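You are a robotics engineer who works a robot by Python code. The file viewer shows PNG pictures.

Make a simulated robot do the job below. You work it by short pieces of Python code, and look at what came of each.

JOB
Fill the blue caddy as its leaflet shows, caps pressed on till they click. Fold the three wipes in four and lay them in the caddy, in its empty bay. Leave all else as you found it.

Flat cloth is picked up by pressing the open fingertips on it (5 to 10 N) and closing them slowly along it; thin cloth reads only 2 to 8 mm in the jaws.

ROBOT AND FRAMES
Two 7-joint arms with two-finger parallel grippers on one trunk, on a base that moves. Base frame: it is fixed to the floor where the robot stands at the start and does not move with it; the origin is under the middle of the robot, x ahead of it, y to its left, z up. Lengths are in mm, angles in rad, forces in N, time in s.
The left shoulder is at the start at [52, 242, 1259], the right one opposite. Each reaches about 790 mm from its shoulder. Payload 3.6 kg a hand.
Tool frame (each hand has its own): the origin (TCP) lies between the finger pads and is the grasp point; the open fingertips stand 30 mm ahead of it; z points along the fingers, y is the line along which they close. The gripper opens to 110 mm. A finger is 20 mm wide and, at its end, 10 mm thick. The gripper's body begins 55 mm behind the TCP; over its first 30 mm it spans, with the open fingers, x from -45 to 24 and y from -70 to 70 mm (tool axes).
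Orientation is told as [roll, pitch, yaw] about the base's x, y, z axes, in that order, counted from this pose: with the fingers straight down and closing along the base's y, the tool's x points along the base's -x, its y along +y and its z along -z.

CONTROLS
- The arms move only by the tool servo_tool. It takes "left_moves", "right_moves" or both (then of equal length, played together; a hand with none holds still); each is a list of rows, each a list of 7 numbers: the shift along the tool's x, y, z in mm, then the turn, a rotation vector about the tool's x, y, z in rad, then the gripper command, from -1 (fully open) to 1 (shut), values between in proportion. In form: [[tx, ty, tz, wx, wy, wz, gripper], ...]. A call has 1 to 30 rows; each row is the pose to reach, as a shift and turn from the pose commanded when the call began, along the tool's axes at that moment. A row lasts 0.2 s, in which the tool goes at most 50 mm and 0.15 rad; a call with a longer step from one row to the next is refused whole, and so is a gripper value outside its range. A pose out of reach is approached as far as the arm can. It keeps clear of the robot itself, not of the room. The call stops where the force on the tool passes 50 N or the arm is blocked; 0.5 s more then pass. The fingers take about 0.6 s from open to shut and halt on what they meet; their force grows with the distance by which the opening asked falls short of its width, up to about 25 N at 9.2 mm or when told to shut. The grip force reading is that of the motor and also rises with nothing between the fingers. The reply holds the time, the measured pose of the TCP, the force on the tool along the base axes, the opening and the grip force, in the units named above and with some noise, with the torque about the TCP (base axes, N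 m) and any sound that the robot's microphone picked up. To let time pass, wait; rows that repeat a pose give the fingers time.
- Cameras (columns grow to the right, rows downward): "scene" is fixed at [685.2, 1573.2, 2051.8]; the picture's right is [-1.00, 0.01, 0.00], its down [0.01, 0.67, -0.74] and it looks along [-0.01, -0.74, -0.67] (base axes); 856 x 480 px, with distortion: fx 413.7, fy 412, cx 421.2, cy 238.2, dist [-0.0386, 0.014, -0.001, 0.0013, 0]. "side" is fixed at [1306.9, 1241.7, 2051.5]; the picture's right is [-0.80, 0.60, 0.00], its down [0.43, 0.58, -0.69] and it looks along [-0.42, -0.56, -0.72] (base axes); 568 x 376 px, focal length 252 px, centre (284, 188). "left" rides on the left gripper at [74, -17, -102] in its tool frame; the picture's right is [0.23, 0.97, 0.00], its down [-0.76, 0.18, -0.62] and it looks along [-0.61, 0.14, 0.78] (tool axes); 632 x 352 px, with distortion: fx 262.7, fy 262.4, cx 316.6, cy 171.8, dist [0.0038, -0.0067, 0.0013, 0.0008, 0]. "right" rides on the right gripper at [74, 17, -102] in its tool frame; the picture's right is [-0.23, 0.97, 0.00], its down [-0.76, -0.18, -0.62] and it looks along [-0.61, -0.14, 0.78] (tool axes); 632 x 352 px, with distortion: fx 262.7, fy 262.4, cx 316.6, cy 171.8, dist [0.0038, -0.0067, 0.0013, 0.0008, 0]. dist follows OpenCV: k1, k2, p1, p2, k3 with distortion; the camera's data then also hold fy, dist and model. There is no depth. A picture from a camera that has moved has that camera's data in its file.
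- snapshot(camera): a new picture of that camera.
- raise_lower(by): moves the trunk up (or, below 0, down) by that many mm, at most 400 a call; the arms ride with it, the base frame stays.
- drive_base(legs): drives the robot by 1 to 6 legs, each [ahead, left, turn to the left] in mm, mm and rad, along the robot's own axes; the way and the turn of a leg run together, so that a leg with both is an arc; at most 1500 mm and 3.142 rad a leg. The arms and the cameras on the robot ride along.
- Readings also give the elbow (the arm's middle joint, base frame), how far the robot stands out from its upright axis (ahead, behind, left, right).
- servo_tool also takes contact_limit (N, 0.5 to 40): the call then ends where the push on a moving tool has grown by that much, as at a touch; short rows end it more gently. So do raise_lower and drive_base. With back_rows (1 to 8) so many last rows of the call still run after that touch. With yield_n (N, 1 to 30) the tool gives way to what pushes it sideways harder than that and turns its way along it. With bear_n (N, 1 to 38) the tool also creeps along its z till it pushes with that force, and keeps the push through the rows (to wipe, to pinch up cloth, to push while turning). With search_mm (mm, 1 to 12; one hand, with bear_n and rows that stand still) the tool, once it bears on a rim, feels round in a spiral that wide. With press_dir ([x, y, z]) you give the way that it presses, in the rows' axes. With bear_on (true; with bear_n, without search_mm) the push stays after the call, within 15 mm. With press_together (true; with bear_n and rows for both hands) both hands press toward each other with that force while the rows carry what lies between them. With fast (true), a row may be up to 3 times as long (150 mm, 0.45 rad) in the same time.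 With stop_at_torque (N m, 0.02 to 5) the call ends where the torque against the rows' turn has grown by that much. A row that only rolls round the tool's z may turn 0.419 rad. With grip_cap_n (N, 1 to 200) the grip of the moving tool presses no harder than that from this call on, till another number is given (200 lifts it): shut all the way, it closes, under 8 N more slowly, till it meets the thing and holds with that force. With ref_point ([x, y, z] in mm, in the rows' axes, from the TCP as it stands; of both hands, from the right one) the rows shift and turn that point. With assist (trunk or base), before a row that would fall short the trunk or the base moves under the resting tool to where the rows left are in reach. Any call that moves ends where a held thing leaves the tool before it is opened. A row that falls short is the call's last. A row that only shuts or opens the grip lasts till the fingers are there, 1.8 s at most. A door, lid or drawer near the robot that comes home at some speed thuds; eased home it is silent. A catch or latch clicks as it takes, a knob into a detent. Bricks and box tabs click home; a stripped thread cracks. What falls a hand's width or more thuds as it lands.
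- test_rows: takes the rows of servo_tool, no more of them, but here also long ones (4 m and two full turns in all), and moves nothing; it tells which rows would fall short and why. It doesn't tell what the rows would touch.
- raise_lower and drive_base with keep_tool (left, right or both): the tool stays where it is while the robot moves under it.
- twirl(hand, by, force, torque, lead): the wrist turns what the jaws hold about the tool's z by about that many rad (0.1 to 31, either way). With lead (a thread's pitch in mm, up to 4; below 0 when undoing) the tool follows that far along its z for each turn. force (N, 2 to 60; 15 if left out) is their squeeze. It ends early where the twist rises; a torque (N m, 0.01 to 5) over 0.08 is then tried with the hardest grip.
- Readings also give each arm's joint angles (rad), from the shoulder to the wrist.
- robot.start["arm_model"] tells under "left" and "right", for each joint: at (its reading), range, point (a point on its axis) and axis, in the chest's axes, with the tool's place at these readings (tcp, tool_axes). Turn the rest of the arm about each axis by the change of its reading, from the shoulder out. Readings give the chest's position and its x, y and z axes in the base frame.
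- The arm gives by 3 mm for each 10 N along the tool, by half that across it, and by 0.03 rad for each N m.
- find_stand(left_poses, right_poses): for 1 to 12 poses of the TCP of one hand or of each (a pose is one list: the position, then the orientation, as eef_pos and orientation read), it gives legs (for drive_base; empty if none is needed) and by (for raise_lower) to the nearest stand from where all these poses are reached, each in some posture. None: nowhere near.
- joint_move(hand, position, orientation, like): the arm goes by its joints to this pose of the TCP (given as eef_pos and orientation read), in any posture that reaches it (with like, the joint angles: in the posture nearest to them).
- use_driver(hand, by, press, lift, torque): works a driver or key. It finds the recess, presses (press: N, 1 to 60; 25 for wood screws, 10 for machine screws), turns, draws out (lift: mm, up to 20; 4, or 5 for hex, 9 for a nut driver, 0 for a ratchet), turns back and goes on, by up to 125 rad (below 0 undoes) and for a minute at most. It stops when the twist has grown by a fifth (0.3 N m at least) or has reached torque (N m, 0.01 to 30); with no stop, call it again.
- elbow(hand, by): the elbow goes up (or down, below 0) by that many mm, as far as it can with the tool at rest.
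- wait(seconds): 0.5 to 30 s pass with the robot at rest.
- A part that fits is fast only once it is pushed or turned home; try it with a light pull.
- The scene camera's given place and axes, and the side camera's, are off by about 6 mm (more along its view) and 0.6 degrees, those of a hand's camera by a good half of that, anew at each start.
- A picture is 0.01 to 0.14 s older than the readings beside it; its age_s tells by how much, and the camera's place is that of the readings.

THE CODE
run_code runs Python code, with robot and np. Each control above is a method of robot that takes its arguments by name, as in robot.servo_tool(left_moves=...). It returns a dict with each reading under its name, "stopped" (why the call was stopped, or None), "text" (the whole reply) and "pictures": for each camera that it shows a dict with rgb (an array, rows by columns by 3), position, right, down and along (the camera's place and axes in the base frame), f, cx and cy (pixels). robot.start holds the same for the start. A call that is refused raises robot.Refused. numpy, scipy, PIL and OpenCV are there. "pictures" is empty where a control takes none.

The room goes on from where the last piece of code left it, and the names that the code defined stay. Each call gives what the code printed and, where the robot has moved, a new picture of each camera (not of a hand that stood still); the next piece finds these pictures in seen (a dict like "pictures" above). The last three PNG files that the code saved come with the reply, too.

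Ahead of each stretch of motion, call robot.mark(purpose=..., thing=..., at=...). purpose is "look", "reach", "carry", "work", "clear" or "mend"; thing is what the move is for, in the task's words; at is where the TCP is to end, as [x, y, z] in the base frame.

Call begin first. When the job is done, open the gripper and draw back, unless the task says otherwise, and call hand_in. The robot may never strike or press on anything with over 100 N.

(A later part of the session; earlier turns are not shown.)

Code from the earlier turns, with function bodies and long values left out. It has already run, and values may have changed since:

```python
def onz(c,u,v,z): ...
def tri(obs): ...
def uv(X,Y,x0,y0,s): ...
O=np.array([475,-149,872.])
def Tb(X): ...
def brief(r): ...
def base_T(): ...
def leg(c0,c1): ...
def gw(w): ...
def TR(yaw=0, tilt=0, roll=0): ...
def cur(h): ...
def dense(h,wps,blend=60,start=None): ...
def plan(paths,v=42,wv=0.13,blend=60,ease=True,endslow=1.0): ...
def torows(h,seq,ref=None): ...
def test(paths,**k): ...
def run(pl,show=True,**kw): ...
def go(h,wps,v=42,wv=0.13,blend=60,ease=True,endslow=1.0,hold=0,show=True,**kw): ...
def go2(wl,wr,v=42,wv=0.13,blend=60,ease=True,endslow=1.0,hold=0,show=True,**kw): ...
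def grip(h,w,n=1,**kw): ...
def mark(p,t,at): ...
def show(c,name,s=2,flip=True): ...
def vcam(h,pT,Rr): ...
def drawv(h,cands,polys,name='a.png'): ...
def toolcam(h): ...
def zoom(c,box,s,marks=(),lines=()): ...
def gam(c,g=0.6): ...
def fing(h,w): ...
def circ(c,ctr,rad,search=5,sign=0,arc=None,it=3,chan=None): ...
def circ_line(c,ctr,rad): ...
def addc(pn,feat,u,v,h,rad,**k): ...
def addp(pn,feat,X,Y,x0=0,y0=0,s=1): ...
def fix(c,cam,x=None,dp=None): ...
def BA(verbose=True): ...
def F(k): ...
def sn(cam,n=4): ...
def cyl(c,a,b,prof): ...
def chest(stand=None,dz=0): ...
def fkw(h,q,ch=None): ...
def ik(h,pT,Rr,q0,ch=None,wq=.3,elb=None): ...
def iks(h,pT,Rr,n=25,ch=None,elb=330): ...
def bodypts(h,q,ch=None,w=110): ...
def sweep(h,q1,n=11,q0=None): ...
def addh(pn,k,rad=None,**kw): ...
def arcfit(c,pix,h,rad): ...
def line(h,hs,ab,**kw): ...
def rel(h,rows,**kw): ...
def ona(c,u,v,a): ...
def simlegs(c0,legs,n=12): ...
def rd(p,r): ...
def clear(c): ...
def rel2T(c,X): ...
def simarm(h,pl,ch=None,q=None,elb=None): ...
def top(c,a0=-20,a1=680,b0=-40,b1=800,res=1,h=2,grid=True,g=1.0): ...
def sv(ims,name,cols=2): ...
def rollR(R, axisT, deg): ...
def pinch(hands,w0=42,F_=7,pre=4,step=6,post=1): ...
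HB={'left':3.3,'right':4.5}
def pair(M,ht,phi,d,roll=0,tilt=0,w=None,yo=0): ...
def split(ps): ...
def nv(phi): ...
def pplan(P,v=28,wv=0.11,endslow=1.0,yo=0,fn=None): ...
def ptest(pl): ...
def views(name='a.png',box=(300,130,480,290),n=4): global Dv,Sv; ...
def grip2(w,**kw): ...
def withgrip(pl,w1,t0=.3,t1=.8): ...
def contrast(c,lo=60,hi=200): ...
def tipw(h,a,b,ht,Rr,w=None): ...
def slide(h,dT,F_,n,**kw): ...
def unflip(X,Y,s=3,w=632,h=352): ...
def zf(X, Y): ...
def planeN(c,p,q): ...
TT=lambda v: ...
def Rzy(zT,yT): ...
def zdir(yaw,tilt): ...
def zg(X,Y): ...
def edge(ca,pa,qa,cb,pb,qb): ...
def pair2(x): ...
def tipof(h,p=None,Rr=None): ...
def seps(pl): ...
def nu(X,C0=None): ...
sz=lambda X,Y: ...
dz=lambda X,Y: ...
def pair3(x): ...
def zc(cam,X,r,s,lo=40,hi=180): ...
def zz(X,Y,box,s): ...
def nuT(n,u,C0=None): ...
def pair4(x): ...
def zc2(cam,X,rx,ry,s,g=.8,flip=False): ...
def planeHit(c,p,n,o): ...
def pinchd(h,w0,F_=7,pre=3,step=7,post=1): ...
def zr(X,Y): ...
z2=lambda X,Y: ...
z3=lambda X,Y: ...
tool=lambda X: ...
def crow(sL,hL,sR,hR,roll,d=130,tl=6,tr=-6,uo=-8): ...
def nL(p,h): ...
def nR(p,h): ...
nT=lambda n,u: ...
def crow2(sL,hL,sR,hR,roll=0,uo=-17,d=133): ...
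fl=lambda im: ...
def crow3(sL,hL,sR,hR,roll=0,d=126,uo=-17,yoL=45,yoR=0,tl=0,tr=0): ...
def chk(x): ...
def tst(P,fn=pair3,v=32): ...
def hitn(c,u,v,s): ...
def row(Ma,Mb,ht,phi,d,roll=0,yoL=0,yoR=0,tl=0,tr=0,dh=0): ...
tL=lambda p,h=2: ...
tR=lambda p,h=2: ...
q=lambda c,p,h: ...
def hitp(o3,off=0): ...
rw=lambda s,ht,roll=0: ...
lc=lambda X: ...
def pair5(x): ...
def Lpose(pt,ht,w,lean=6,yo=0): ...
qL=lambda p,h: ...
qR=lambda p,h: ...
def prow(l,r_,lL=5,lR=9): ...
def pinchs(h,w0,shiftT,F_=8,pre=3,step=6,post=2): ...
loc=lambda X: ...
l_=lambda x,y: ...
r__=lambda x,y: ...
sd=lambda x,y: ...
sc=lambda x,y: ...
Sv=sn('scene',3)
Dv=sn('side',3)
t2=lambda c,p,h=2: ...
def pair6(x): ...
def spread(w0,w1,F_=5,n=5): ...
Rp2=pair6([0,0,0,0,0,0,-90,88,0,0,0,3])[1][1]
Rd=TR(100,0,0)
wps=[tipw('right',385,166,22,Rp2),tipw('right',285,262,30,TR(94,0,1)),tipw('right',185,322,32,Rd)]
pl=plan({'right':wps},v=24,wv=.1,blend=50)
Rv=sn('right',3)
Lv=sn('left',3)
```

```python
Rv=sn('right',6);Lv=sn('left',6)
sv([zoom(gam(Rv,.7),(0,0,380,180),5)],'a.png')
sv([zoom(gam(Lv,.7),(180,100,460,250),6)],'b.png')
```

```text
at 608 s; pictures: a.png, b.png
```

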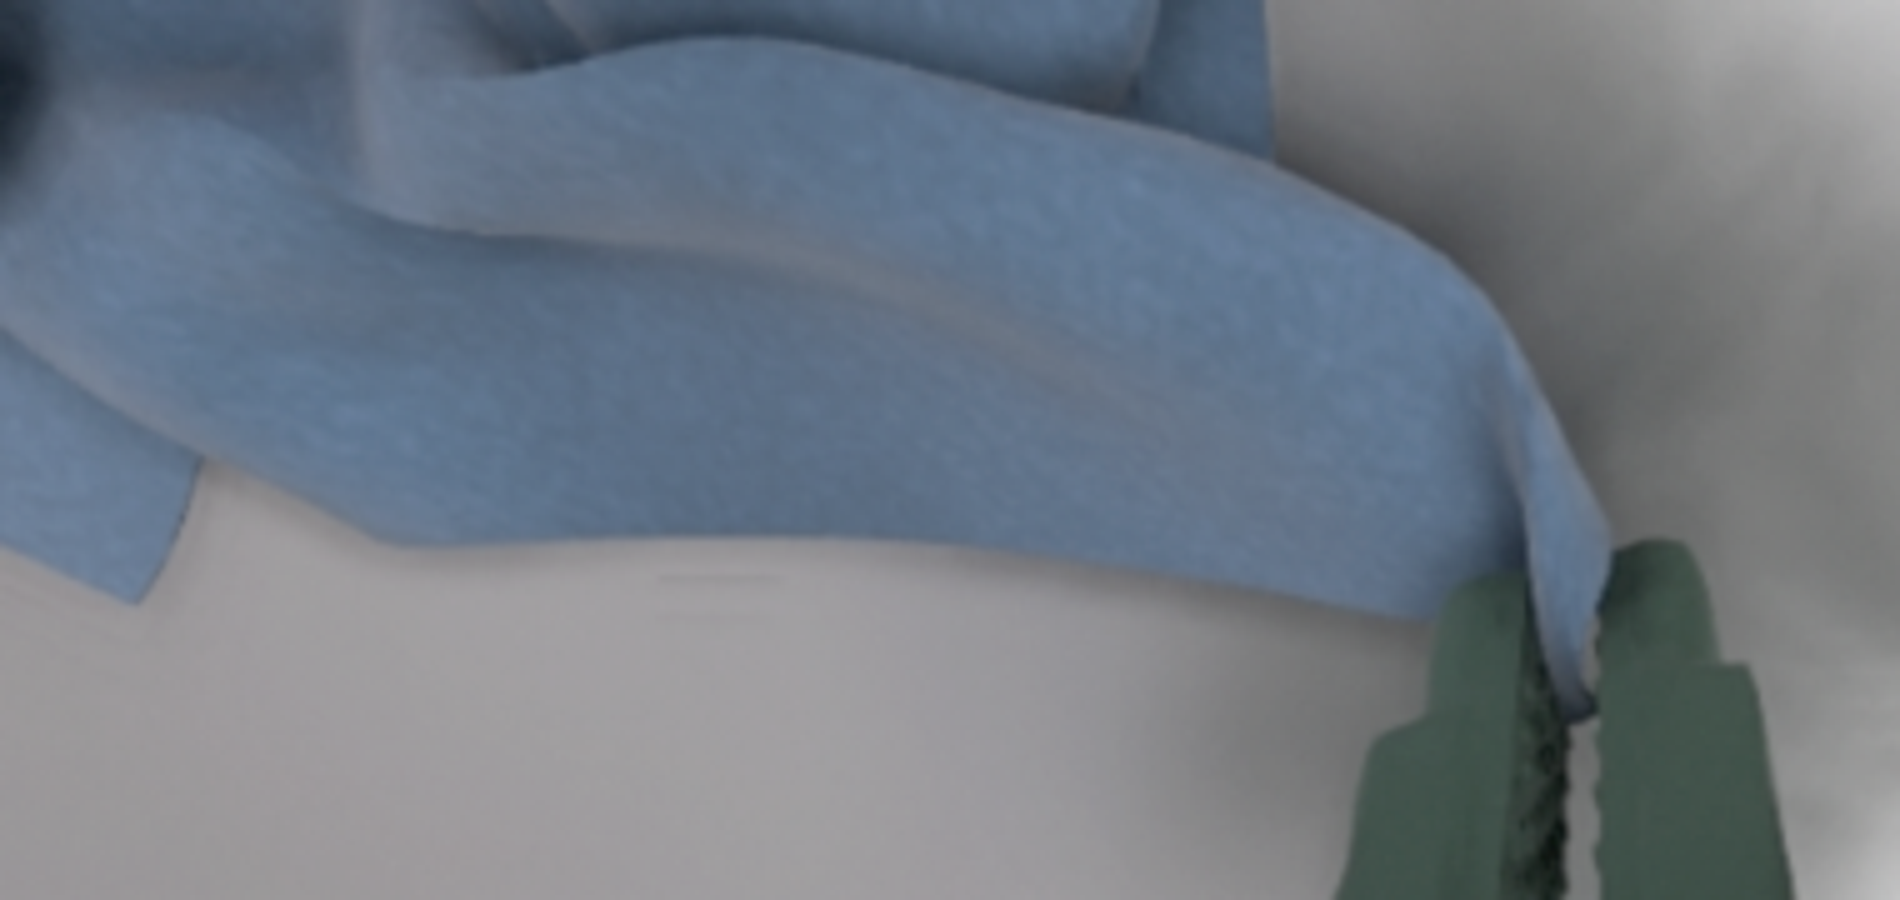

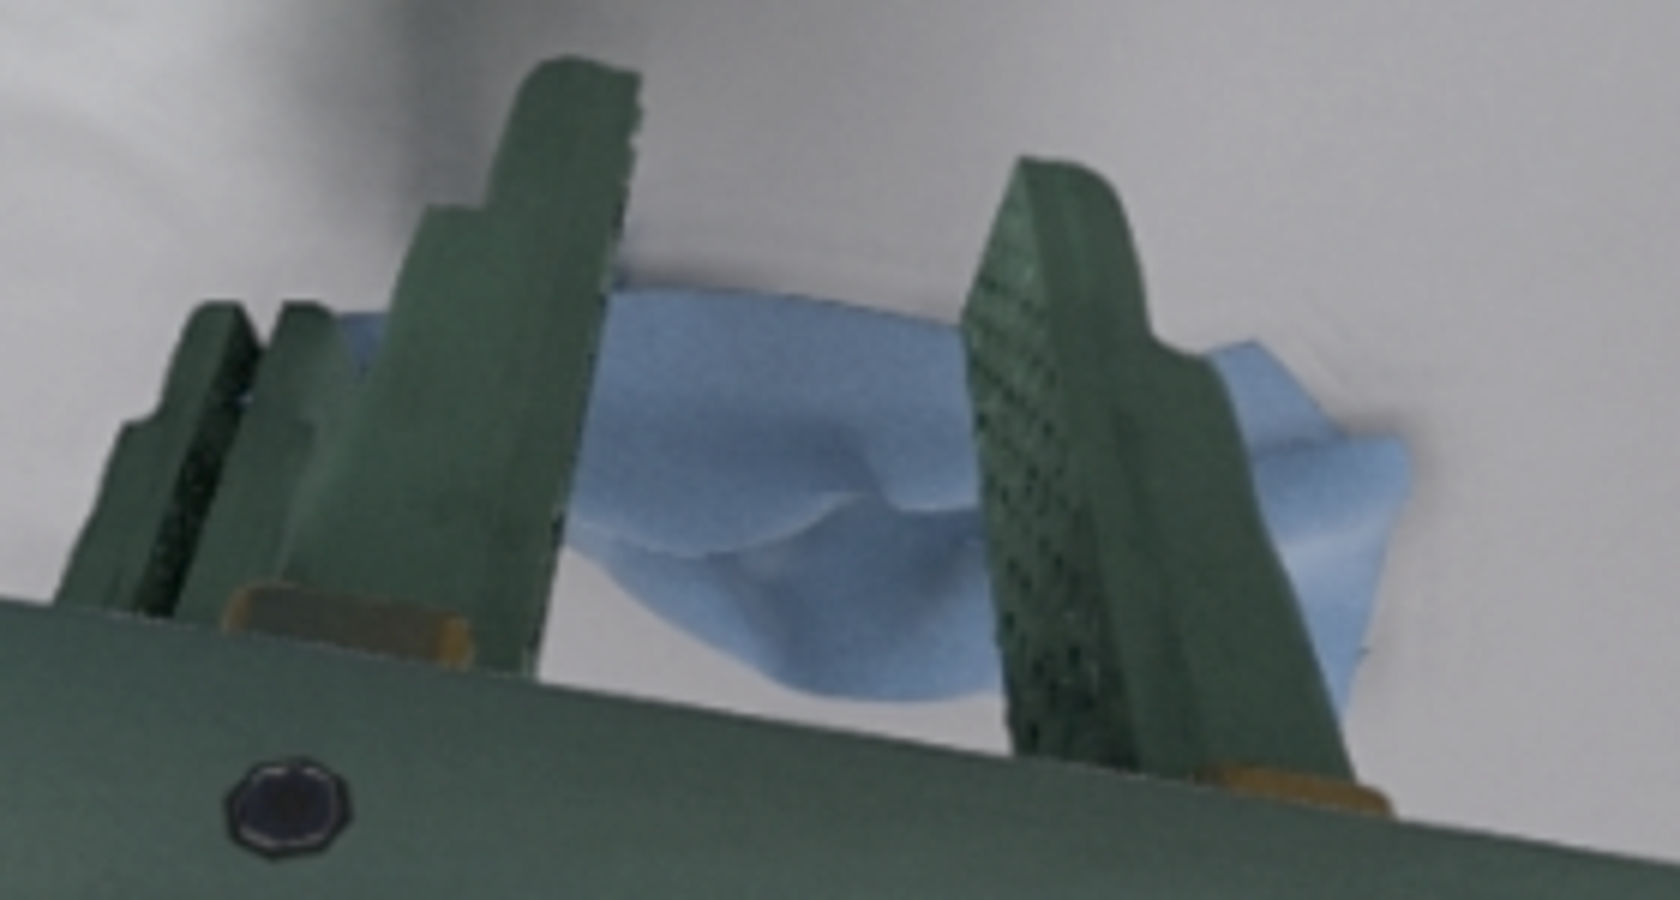

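```python
X,e=tri([(Rv,*uv(137,602,0,0,5)),(Lv,*uv(1254,340,180,100,6))]);print(Tb(X),e)
for n,c,p in(('R corner',Rv,uv(137,602,0,0,5)),('R edge1',Rv,uv(205,458,0,0,5)),('R edge2',Rv,uv(2,545,0,0,5)),('R bend',Rv,uv(390,545,0,0,5)),('L corner',Lv,uv(1254,340,180,100,6)),('L e2',Lv,uv(1340,432,180,100,6)),('L e1',Lv,uv(1205,355,180,100,6)),('L fold',Lv,uv(1410,450,180,100,6))):
    print(n,Tb(onz(c,*p,O[2]+3)).round(),Tb(onz(c,*p,O[2]+12)).round())
sv([top(Rv,150,480,140,400,.4,3,g=.7),top(Lv,150,480,140,400,.4,3,g=.7)],'a.png')
sv([top(Dv,150,480,140,400,.4,3,g=.7),top(Sv,150,480,140,400,.4,3,g=.7)],'b.png')
```

```text
[381.26985505 323.97628463   1.99005909] [0.15841316580987716, 0.15841316581018008]
R corner [380. 324.   3.] [369. 319.  12.]
R edge1 [357. 305.   3.] [347. 302.  12.]
R edge2 [393. 314.   3.] [381. 311.  12.]
R bend [340. 318.   3.] [331. 314.  12.]
L corner [381. 325.   3.] [376. 335.  12.]
L e2 [411. 298.   3.] [405. 309.  12.]
L e1 [372. 318.   3.] [368. 329.  12.]
L fold [429. 295.   3.] [422. 306.  12.]
at 608 s; pictures: a.png, b.png
```

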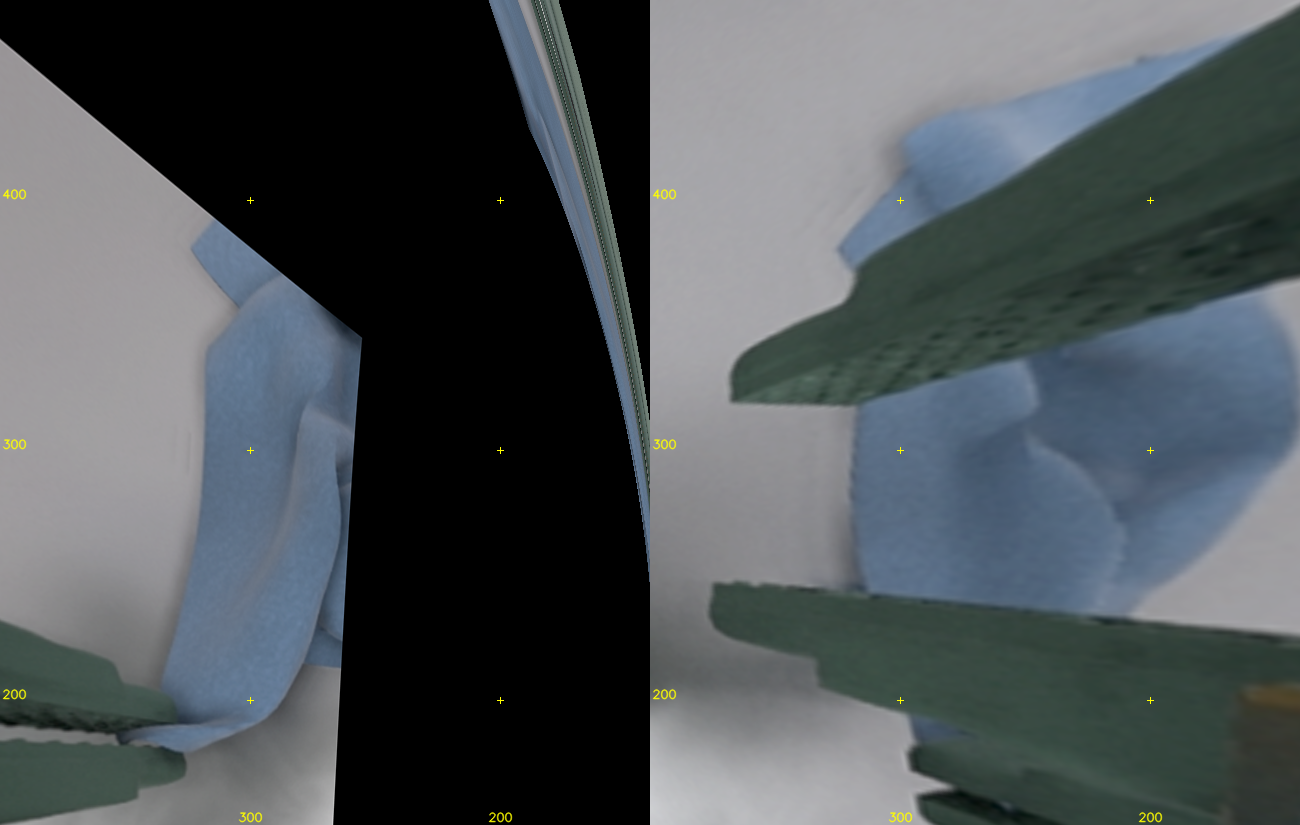

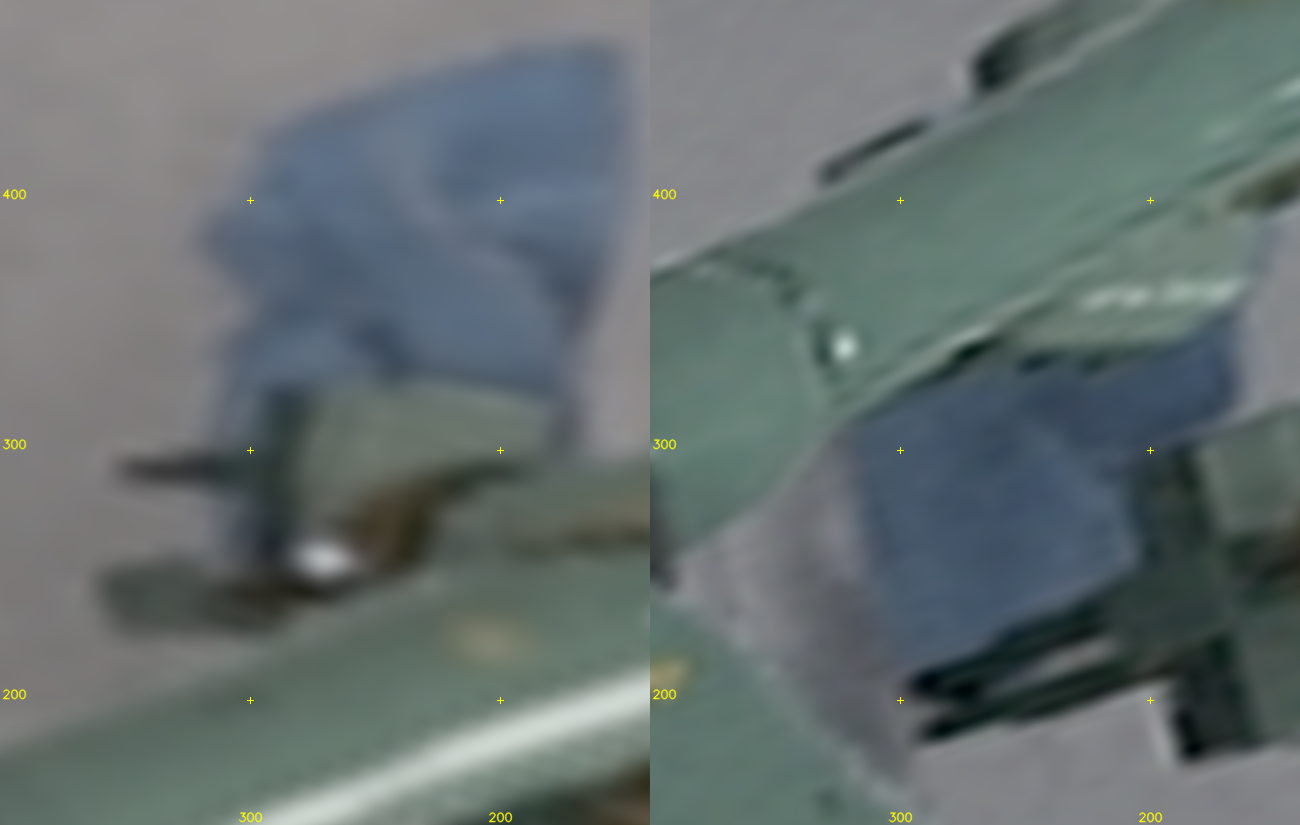

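```python
Rl=TR(-52,12)
wl=[tipw('left',298,372,62,Rl,28)]
wr=[tipw('right',112,340,52,TR(104,0,0))]
pl=plan({'left':wl,'right':wr},v=24,wv=.11)
if ptest(pl):
    mark('reach','blue wipe',(294,377,92))
    r=run(pl)
views('a.png')
Rv=sn('right',4);Lv=sn('left',4)
sv([gam(Rv,.8)['rgb'],gam(Lv,.8)['rgb']],'b.png')
sv([top(Rv,150,440,200,440,.35,3,g=.7),top(Lv,150,440,200,440,.35,3,g=.7)],'c.png')
```

```text
9 rows: every row is in reach
t=609.9 stopped=None
 left: T[293.5 376.2  94.6] o[-0.005 -0.208 -0.905] F[0.5 0.6 0.2] w=28.1 g=0.0 el[115. 652. 261.] q[ 1.12 -0.02 -1.19  1.21  1.46 -1.81  0.74]
 right: T[112.6 339.4  86.7] o[0.005 0.    1.812] F[ 0.9 -0.5  0.4] w=6.3 g=13.9 el[116.  63. 364.] q[ 1.53  0.55 -1.92  2.17  1.69 -1.55  0.32]
  | left joints allow a turn about the tool's z of: [3.665, -2.269]
  | right joints allow a turn about the tool's z of: [2.618, -3.316]
at 610 s; pictures: scene, right, left, side, a.png, b.png, c.png
```

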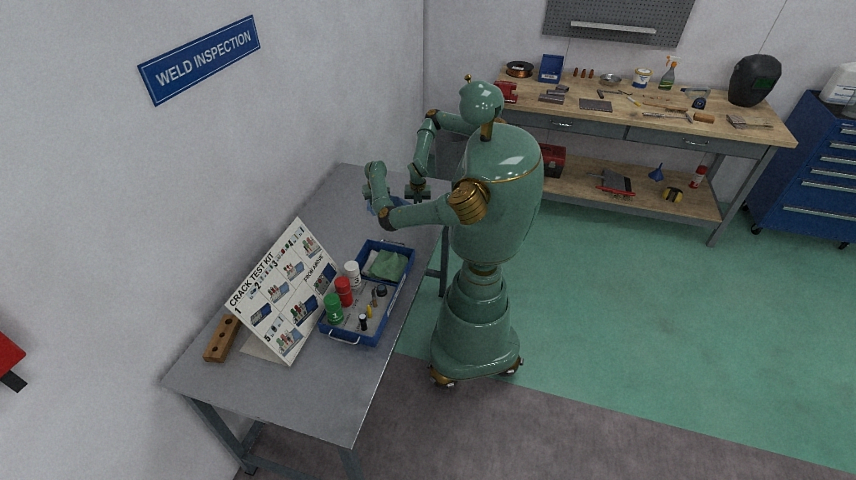

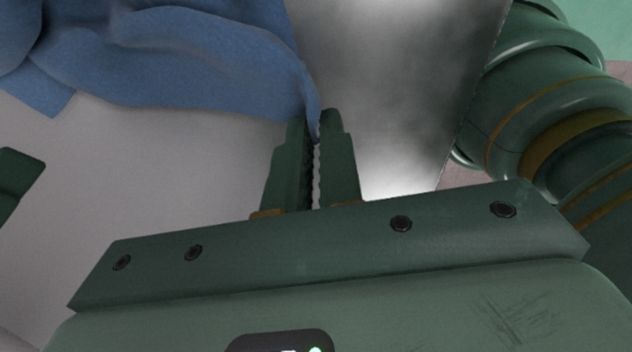

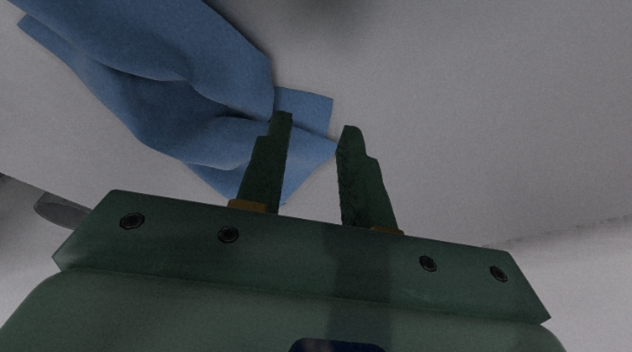

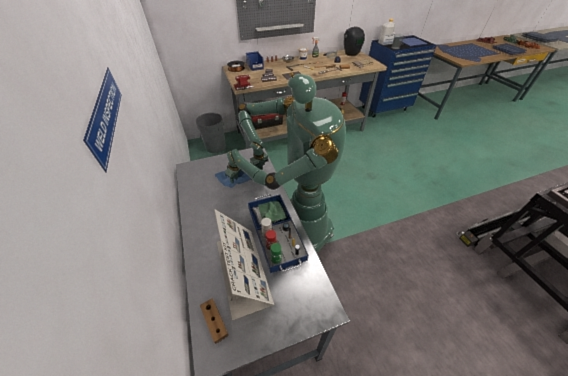

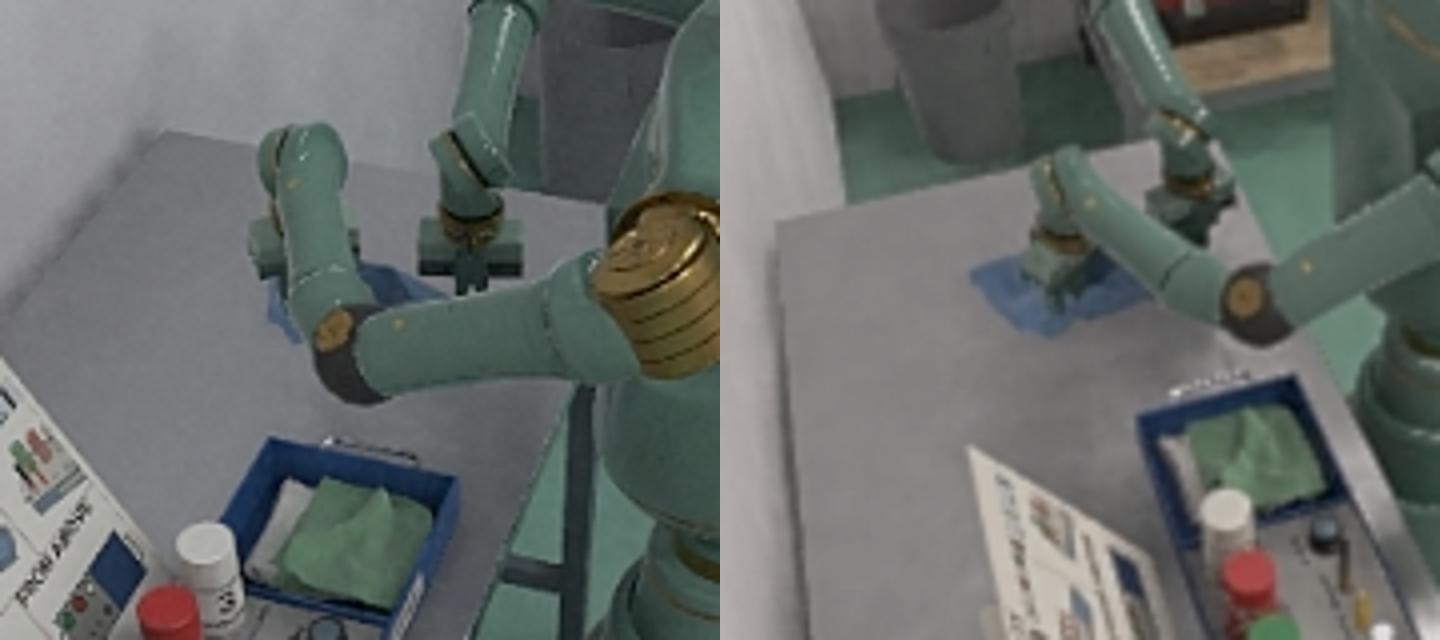

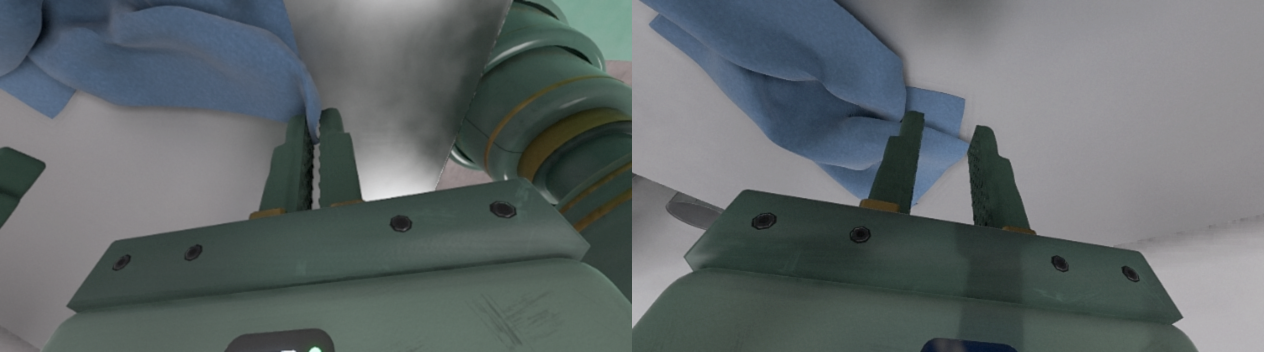

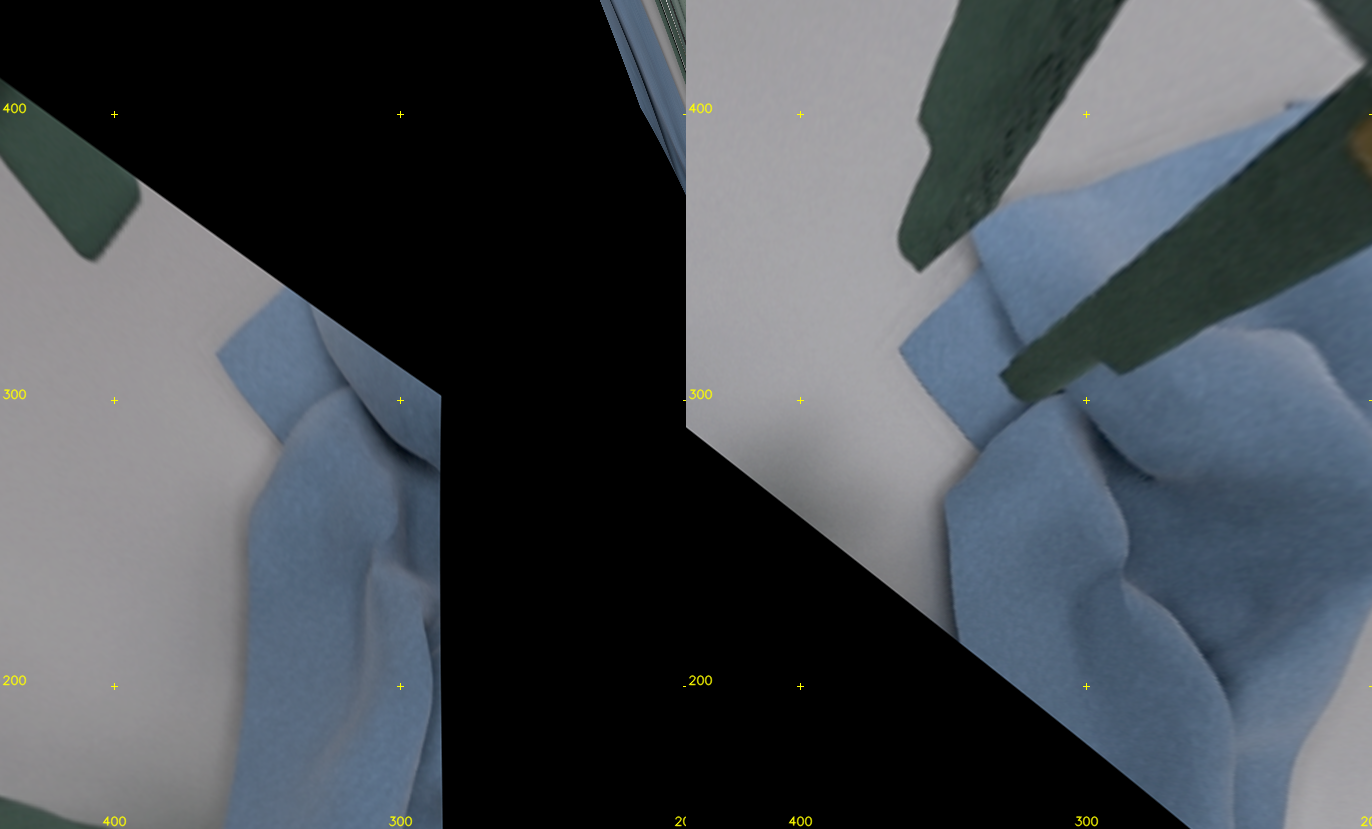

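```python
bx=(230,50,390,190)
sv([zoom(gam(Lv,.6),bx,6),zoom(gam(Rv,.7),(0,20,160,160),6)],'a.png')
```

```text
at 610 s; pictures: a.png
```

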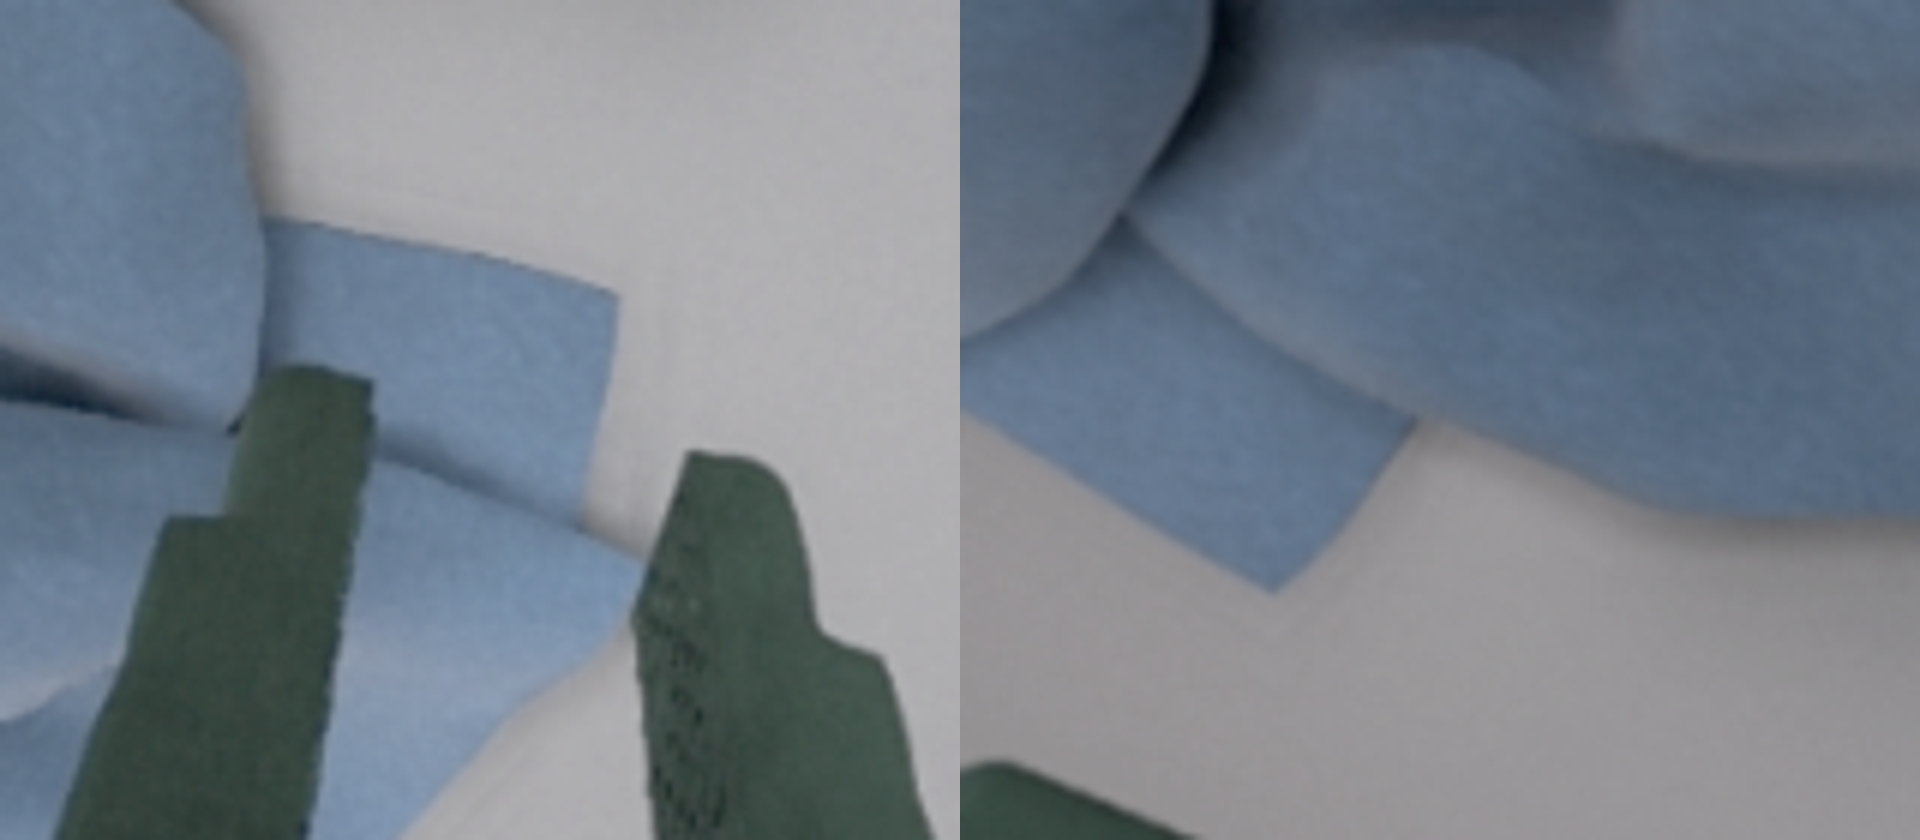

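```python
X,e=tri([(Rv,*uv(1275-960,594,0,20,6)),(Lv,*uv(619,296,230,50,6))]);print(Tb(X),e)
X2,e=tri([(Rv,*uv(1680-960,516,0,20,6)),(Lv,*uv(243,65,230,50,6))]);print('bend',Tb(X2),e)
X2,e=tri([(Rv,*uv(1122-960,212,0,20,6)),(Lv,*uv(235,430,230,50,6))]);print('junction',Tb(X2),e)
for n,p in(('corner',(619,296)),('top edge end',(265,216)),('side end',(583,527)),('junction',(235,430)),('cone',(645,560))):
    print(n,Tb(onz(Lv,*uv(*p,230,50,6),O[2]+2)).round(1),Tb(onz(Lv,*uv(*p,230,50,6),O[2]+10)).round(1))
print(Tb(Lv['position']),HB)
```

```text
[318.54723564 365.50281993   1.34854776] [0.5787872659807951, 0.5787872659809858]
bend [263.09041029 352.37813547   2.99359693] [4.08393159501654, 4.08393159501661]
junction [298.9092543  315.36581651  10.44214586] [1.1159800747431246, 1.1159800747431678]
corner [318.8 365.4   2. ] [314.4 368.8  10. ]
top edge end [282.4 336.8   2. ] [279.7 341.5  10. ]
side end [348.3 336.9   2. ] [342.6 341.6  10. ]
junction [303.9 308.1   2. ] [300.2 314.1  10. ]
cone [359.3 340.4   2. ] [353.1 345.   10. ]
[223.05959087 439.67810419 177.4296405 ] {'left': 3.3, 'right': 4.5}
at 610 s; pictures: none, as the robot has not moved
```

```python
Rl=TR(-52,9)
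pl=plan({'left':[tipw('left',308,345,28,Rl,26),tipw('left',310.7,341.5,5,Rl,26)]},v=24,wv=.11,blend=20)
if ptest(pl):
    mark('reach','blue wipe',(308,345,38))
    r=run(pl)
Lv=sn('left',3)
sv([zoom(gam(Lv,.6),(200,20,440,200),4),zoom(gam(sn('right',3),.7),(0,0,240,180),4)],'a.png')
```

```text
5 rows: every row is in reach
t=611.4 stopped=None
 left: T[307.8 346.   37.4] o[ 0.    -0.155 -0.912] F[0.9 0.6 0.4] w=25.2 g=0.0 el[101. 585. 267.] q[ 1.12 -0.24 -1.21  0.76  1.34 -1.6   0.49]
 right: T[112.6 339.4  86.7] o[0.005 0.    1.812] F[ 0.7 -0.6  0.5] w=6.3 g=13.6 el[116.  63. 364.] q[ 1.52  0.55 -1.92  2.17  1.69 -1.55  0.32]
  | left joints allow a turn about the tool's z of: [3.491, -2.618]
at 611 s; pictures: scene, left, side, a.png
```

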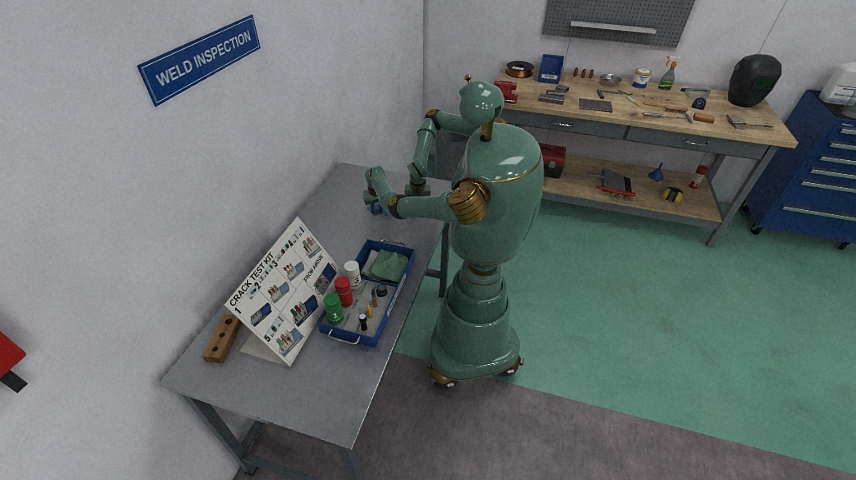

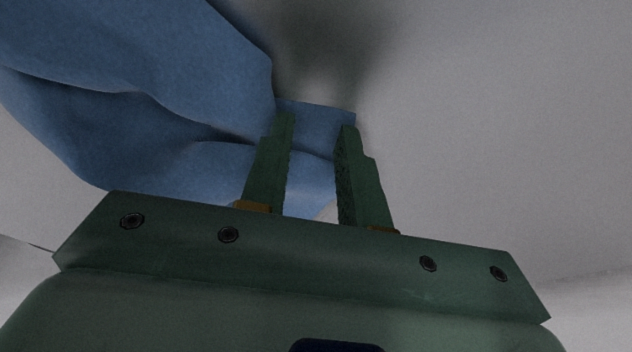

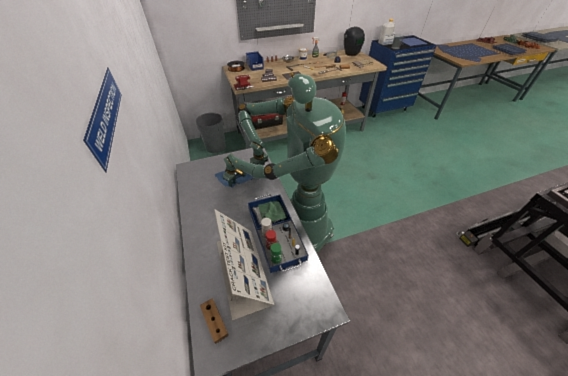

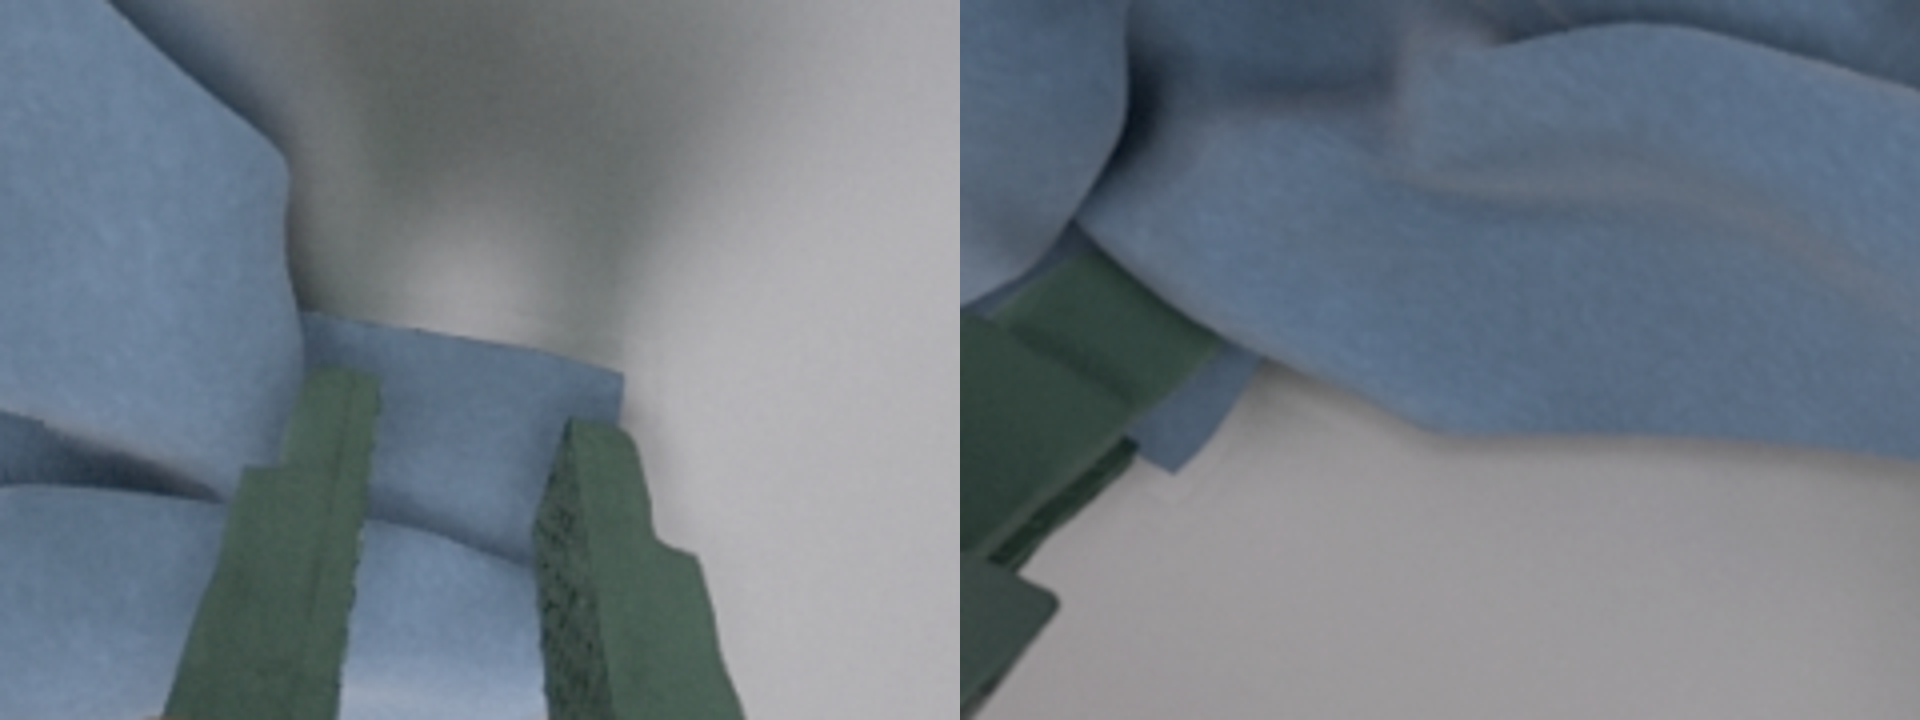

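```python
mark('work','blue wipe',(308,346,34))
r=pinch(['left'],26,7.5,pre=4,step=5,post=2)
Lv=sn('left',3)
sv([zoom(gam(Lv,.6),(200,20,440,200),4),zoom(gam(sn('right',3),.7),(0,0,240,180),4)],'a.png')
```

```text
t=614.7 stopped=None
 left: T[308.7 344.6  34.3] o[ 0.    -0.159 -0.91 ] F[0.2 0.5 7.8] w=0.0 g=16.5 el[100. 582. 268.] q[ 1.12 -0.25 -1.21  0.73  1.32 -1.57  0.48]
 right: T[112.2 339.4  86.8] o[0.005 0.    1.812] F[ 0.7 -0.7  0.5] w=6.3 g=13.7 el[116.  63. 364.] q[ 1.52  0.55 -1.92  2.17  1.69 -1.55  0.32]
  | left joints allow a turn about the tool's z of: [3.491, -2.618]
at 615 s; pictures: scene, left, side, a.png
```

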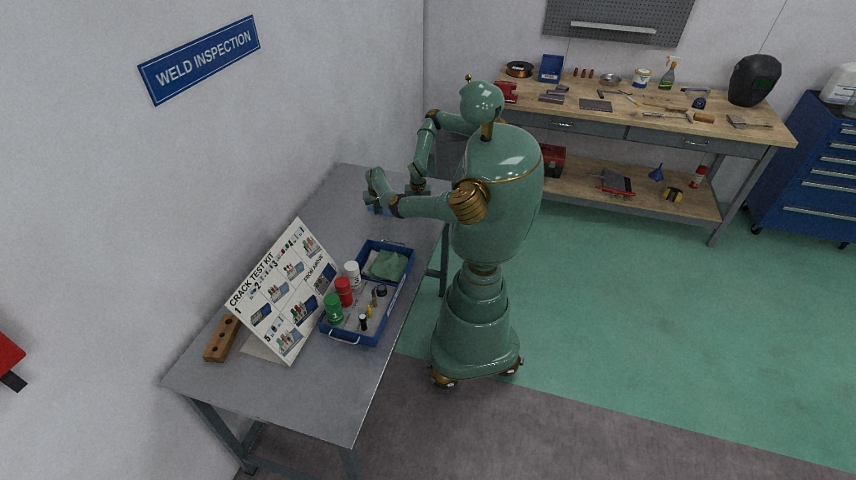

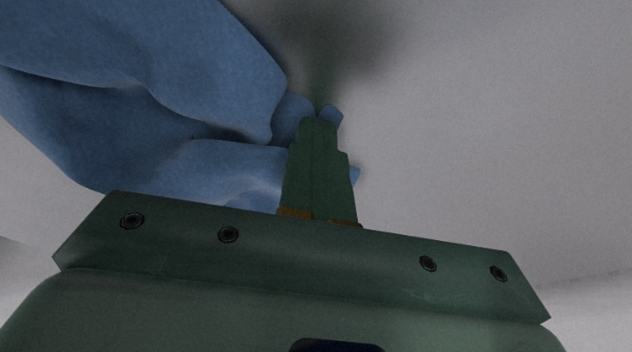

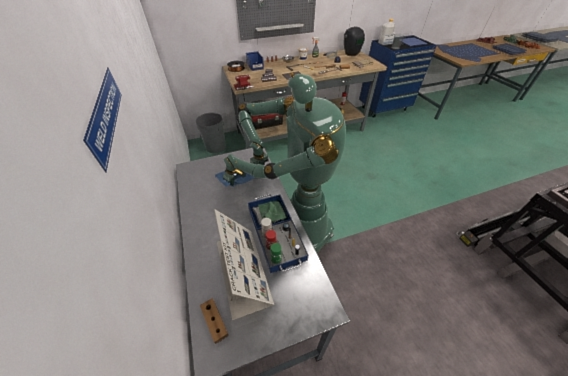

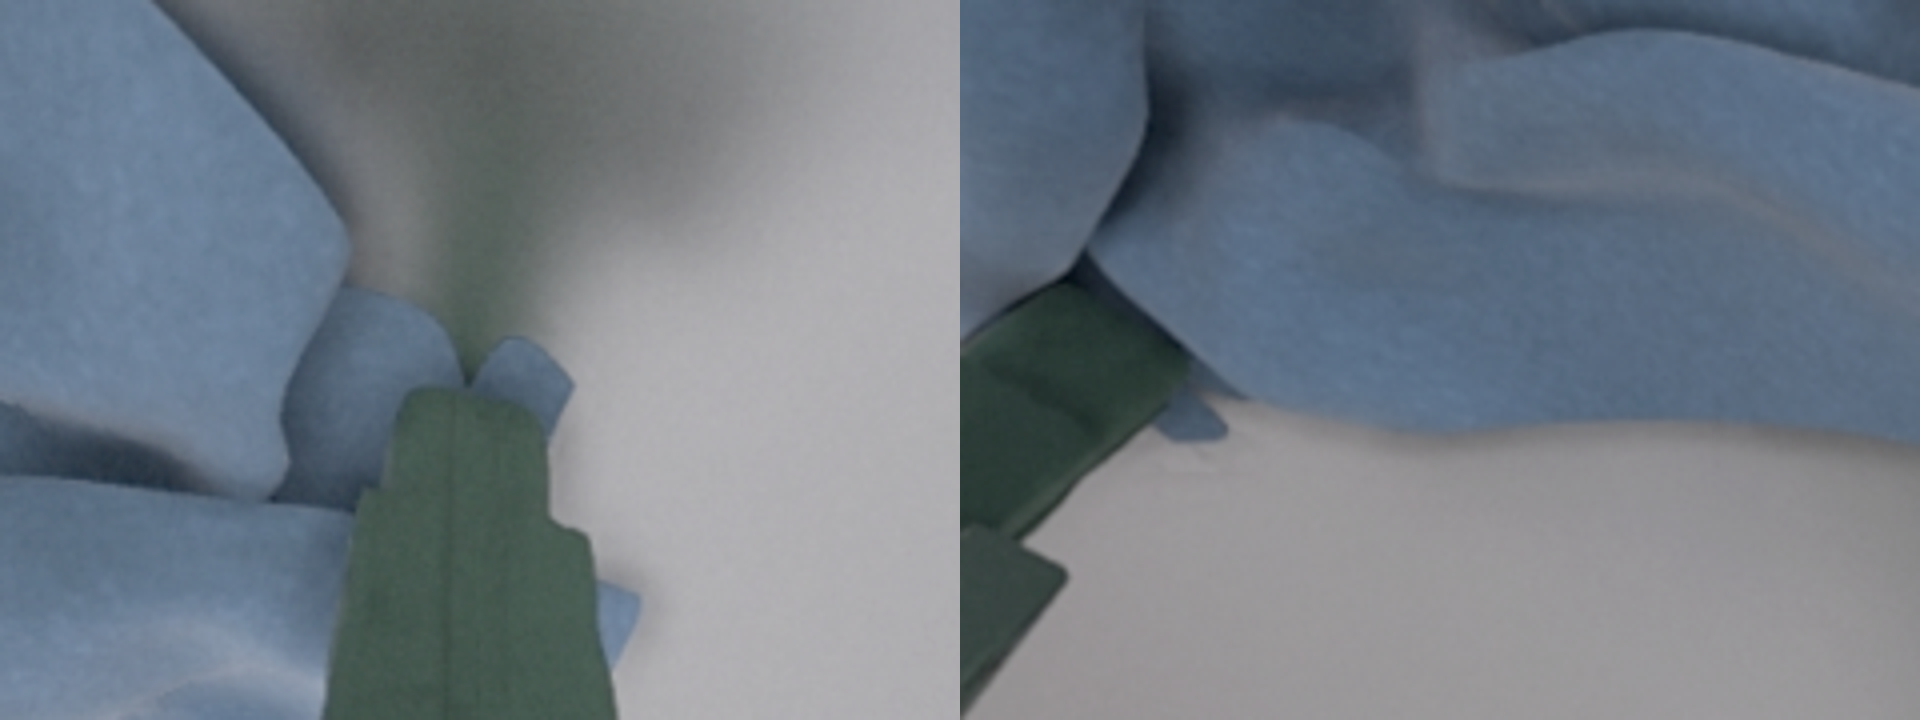

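```python
mark('carry','blue wipe',(312,354,58))
r=go('left',[tipw('left',314,350,24,Rl)],v=16)
Lv=sn('left',3)
sv([zoom(gam(Lv,.6),(200,20,440,200),4),zoom(gam(sn('right',3),.7),(0,0,240,180),4)],'a.png')
```

```text
t=615.7 stopped=None
 left: T[311.4 354.1  53.7] o[ 0.    -0.159 -0.909] F[0.3 0.6 0.3] w=0.0 g=16.8 el[106. 599. 268.] q[ 1.13 -0.2  -1.19  0.84  1.36 -1.66  0.54]
 right: T[112.7 339.2  86.7] o[0.005 0.    1.812] F[ 0.7 -0.1  0.8] w=6.3 g=13.8 el[116.  63. 364.] q[ 1.53  0.55 -1.92  2.17  1.69 -1.55  0.32]
  | left joints allow a turn about the tool's z of: [3.491, -2.443]
at 616 s; pictures: scene, left, side, a.png
```

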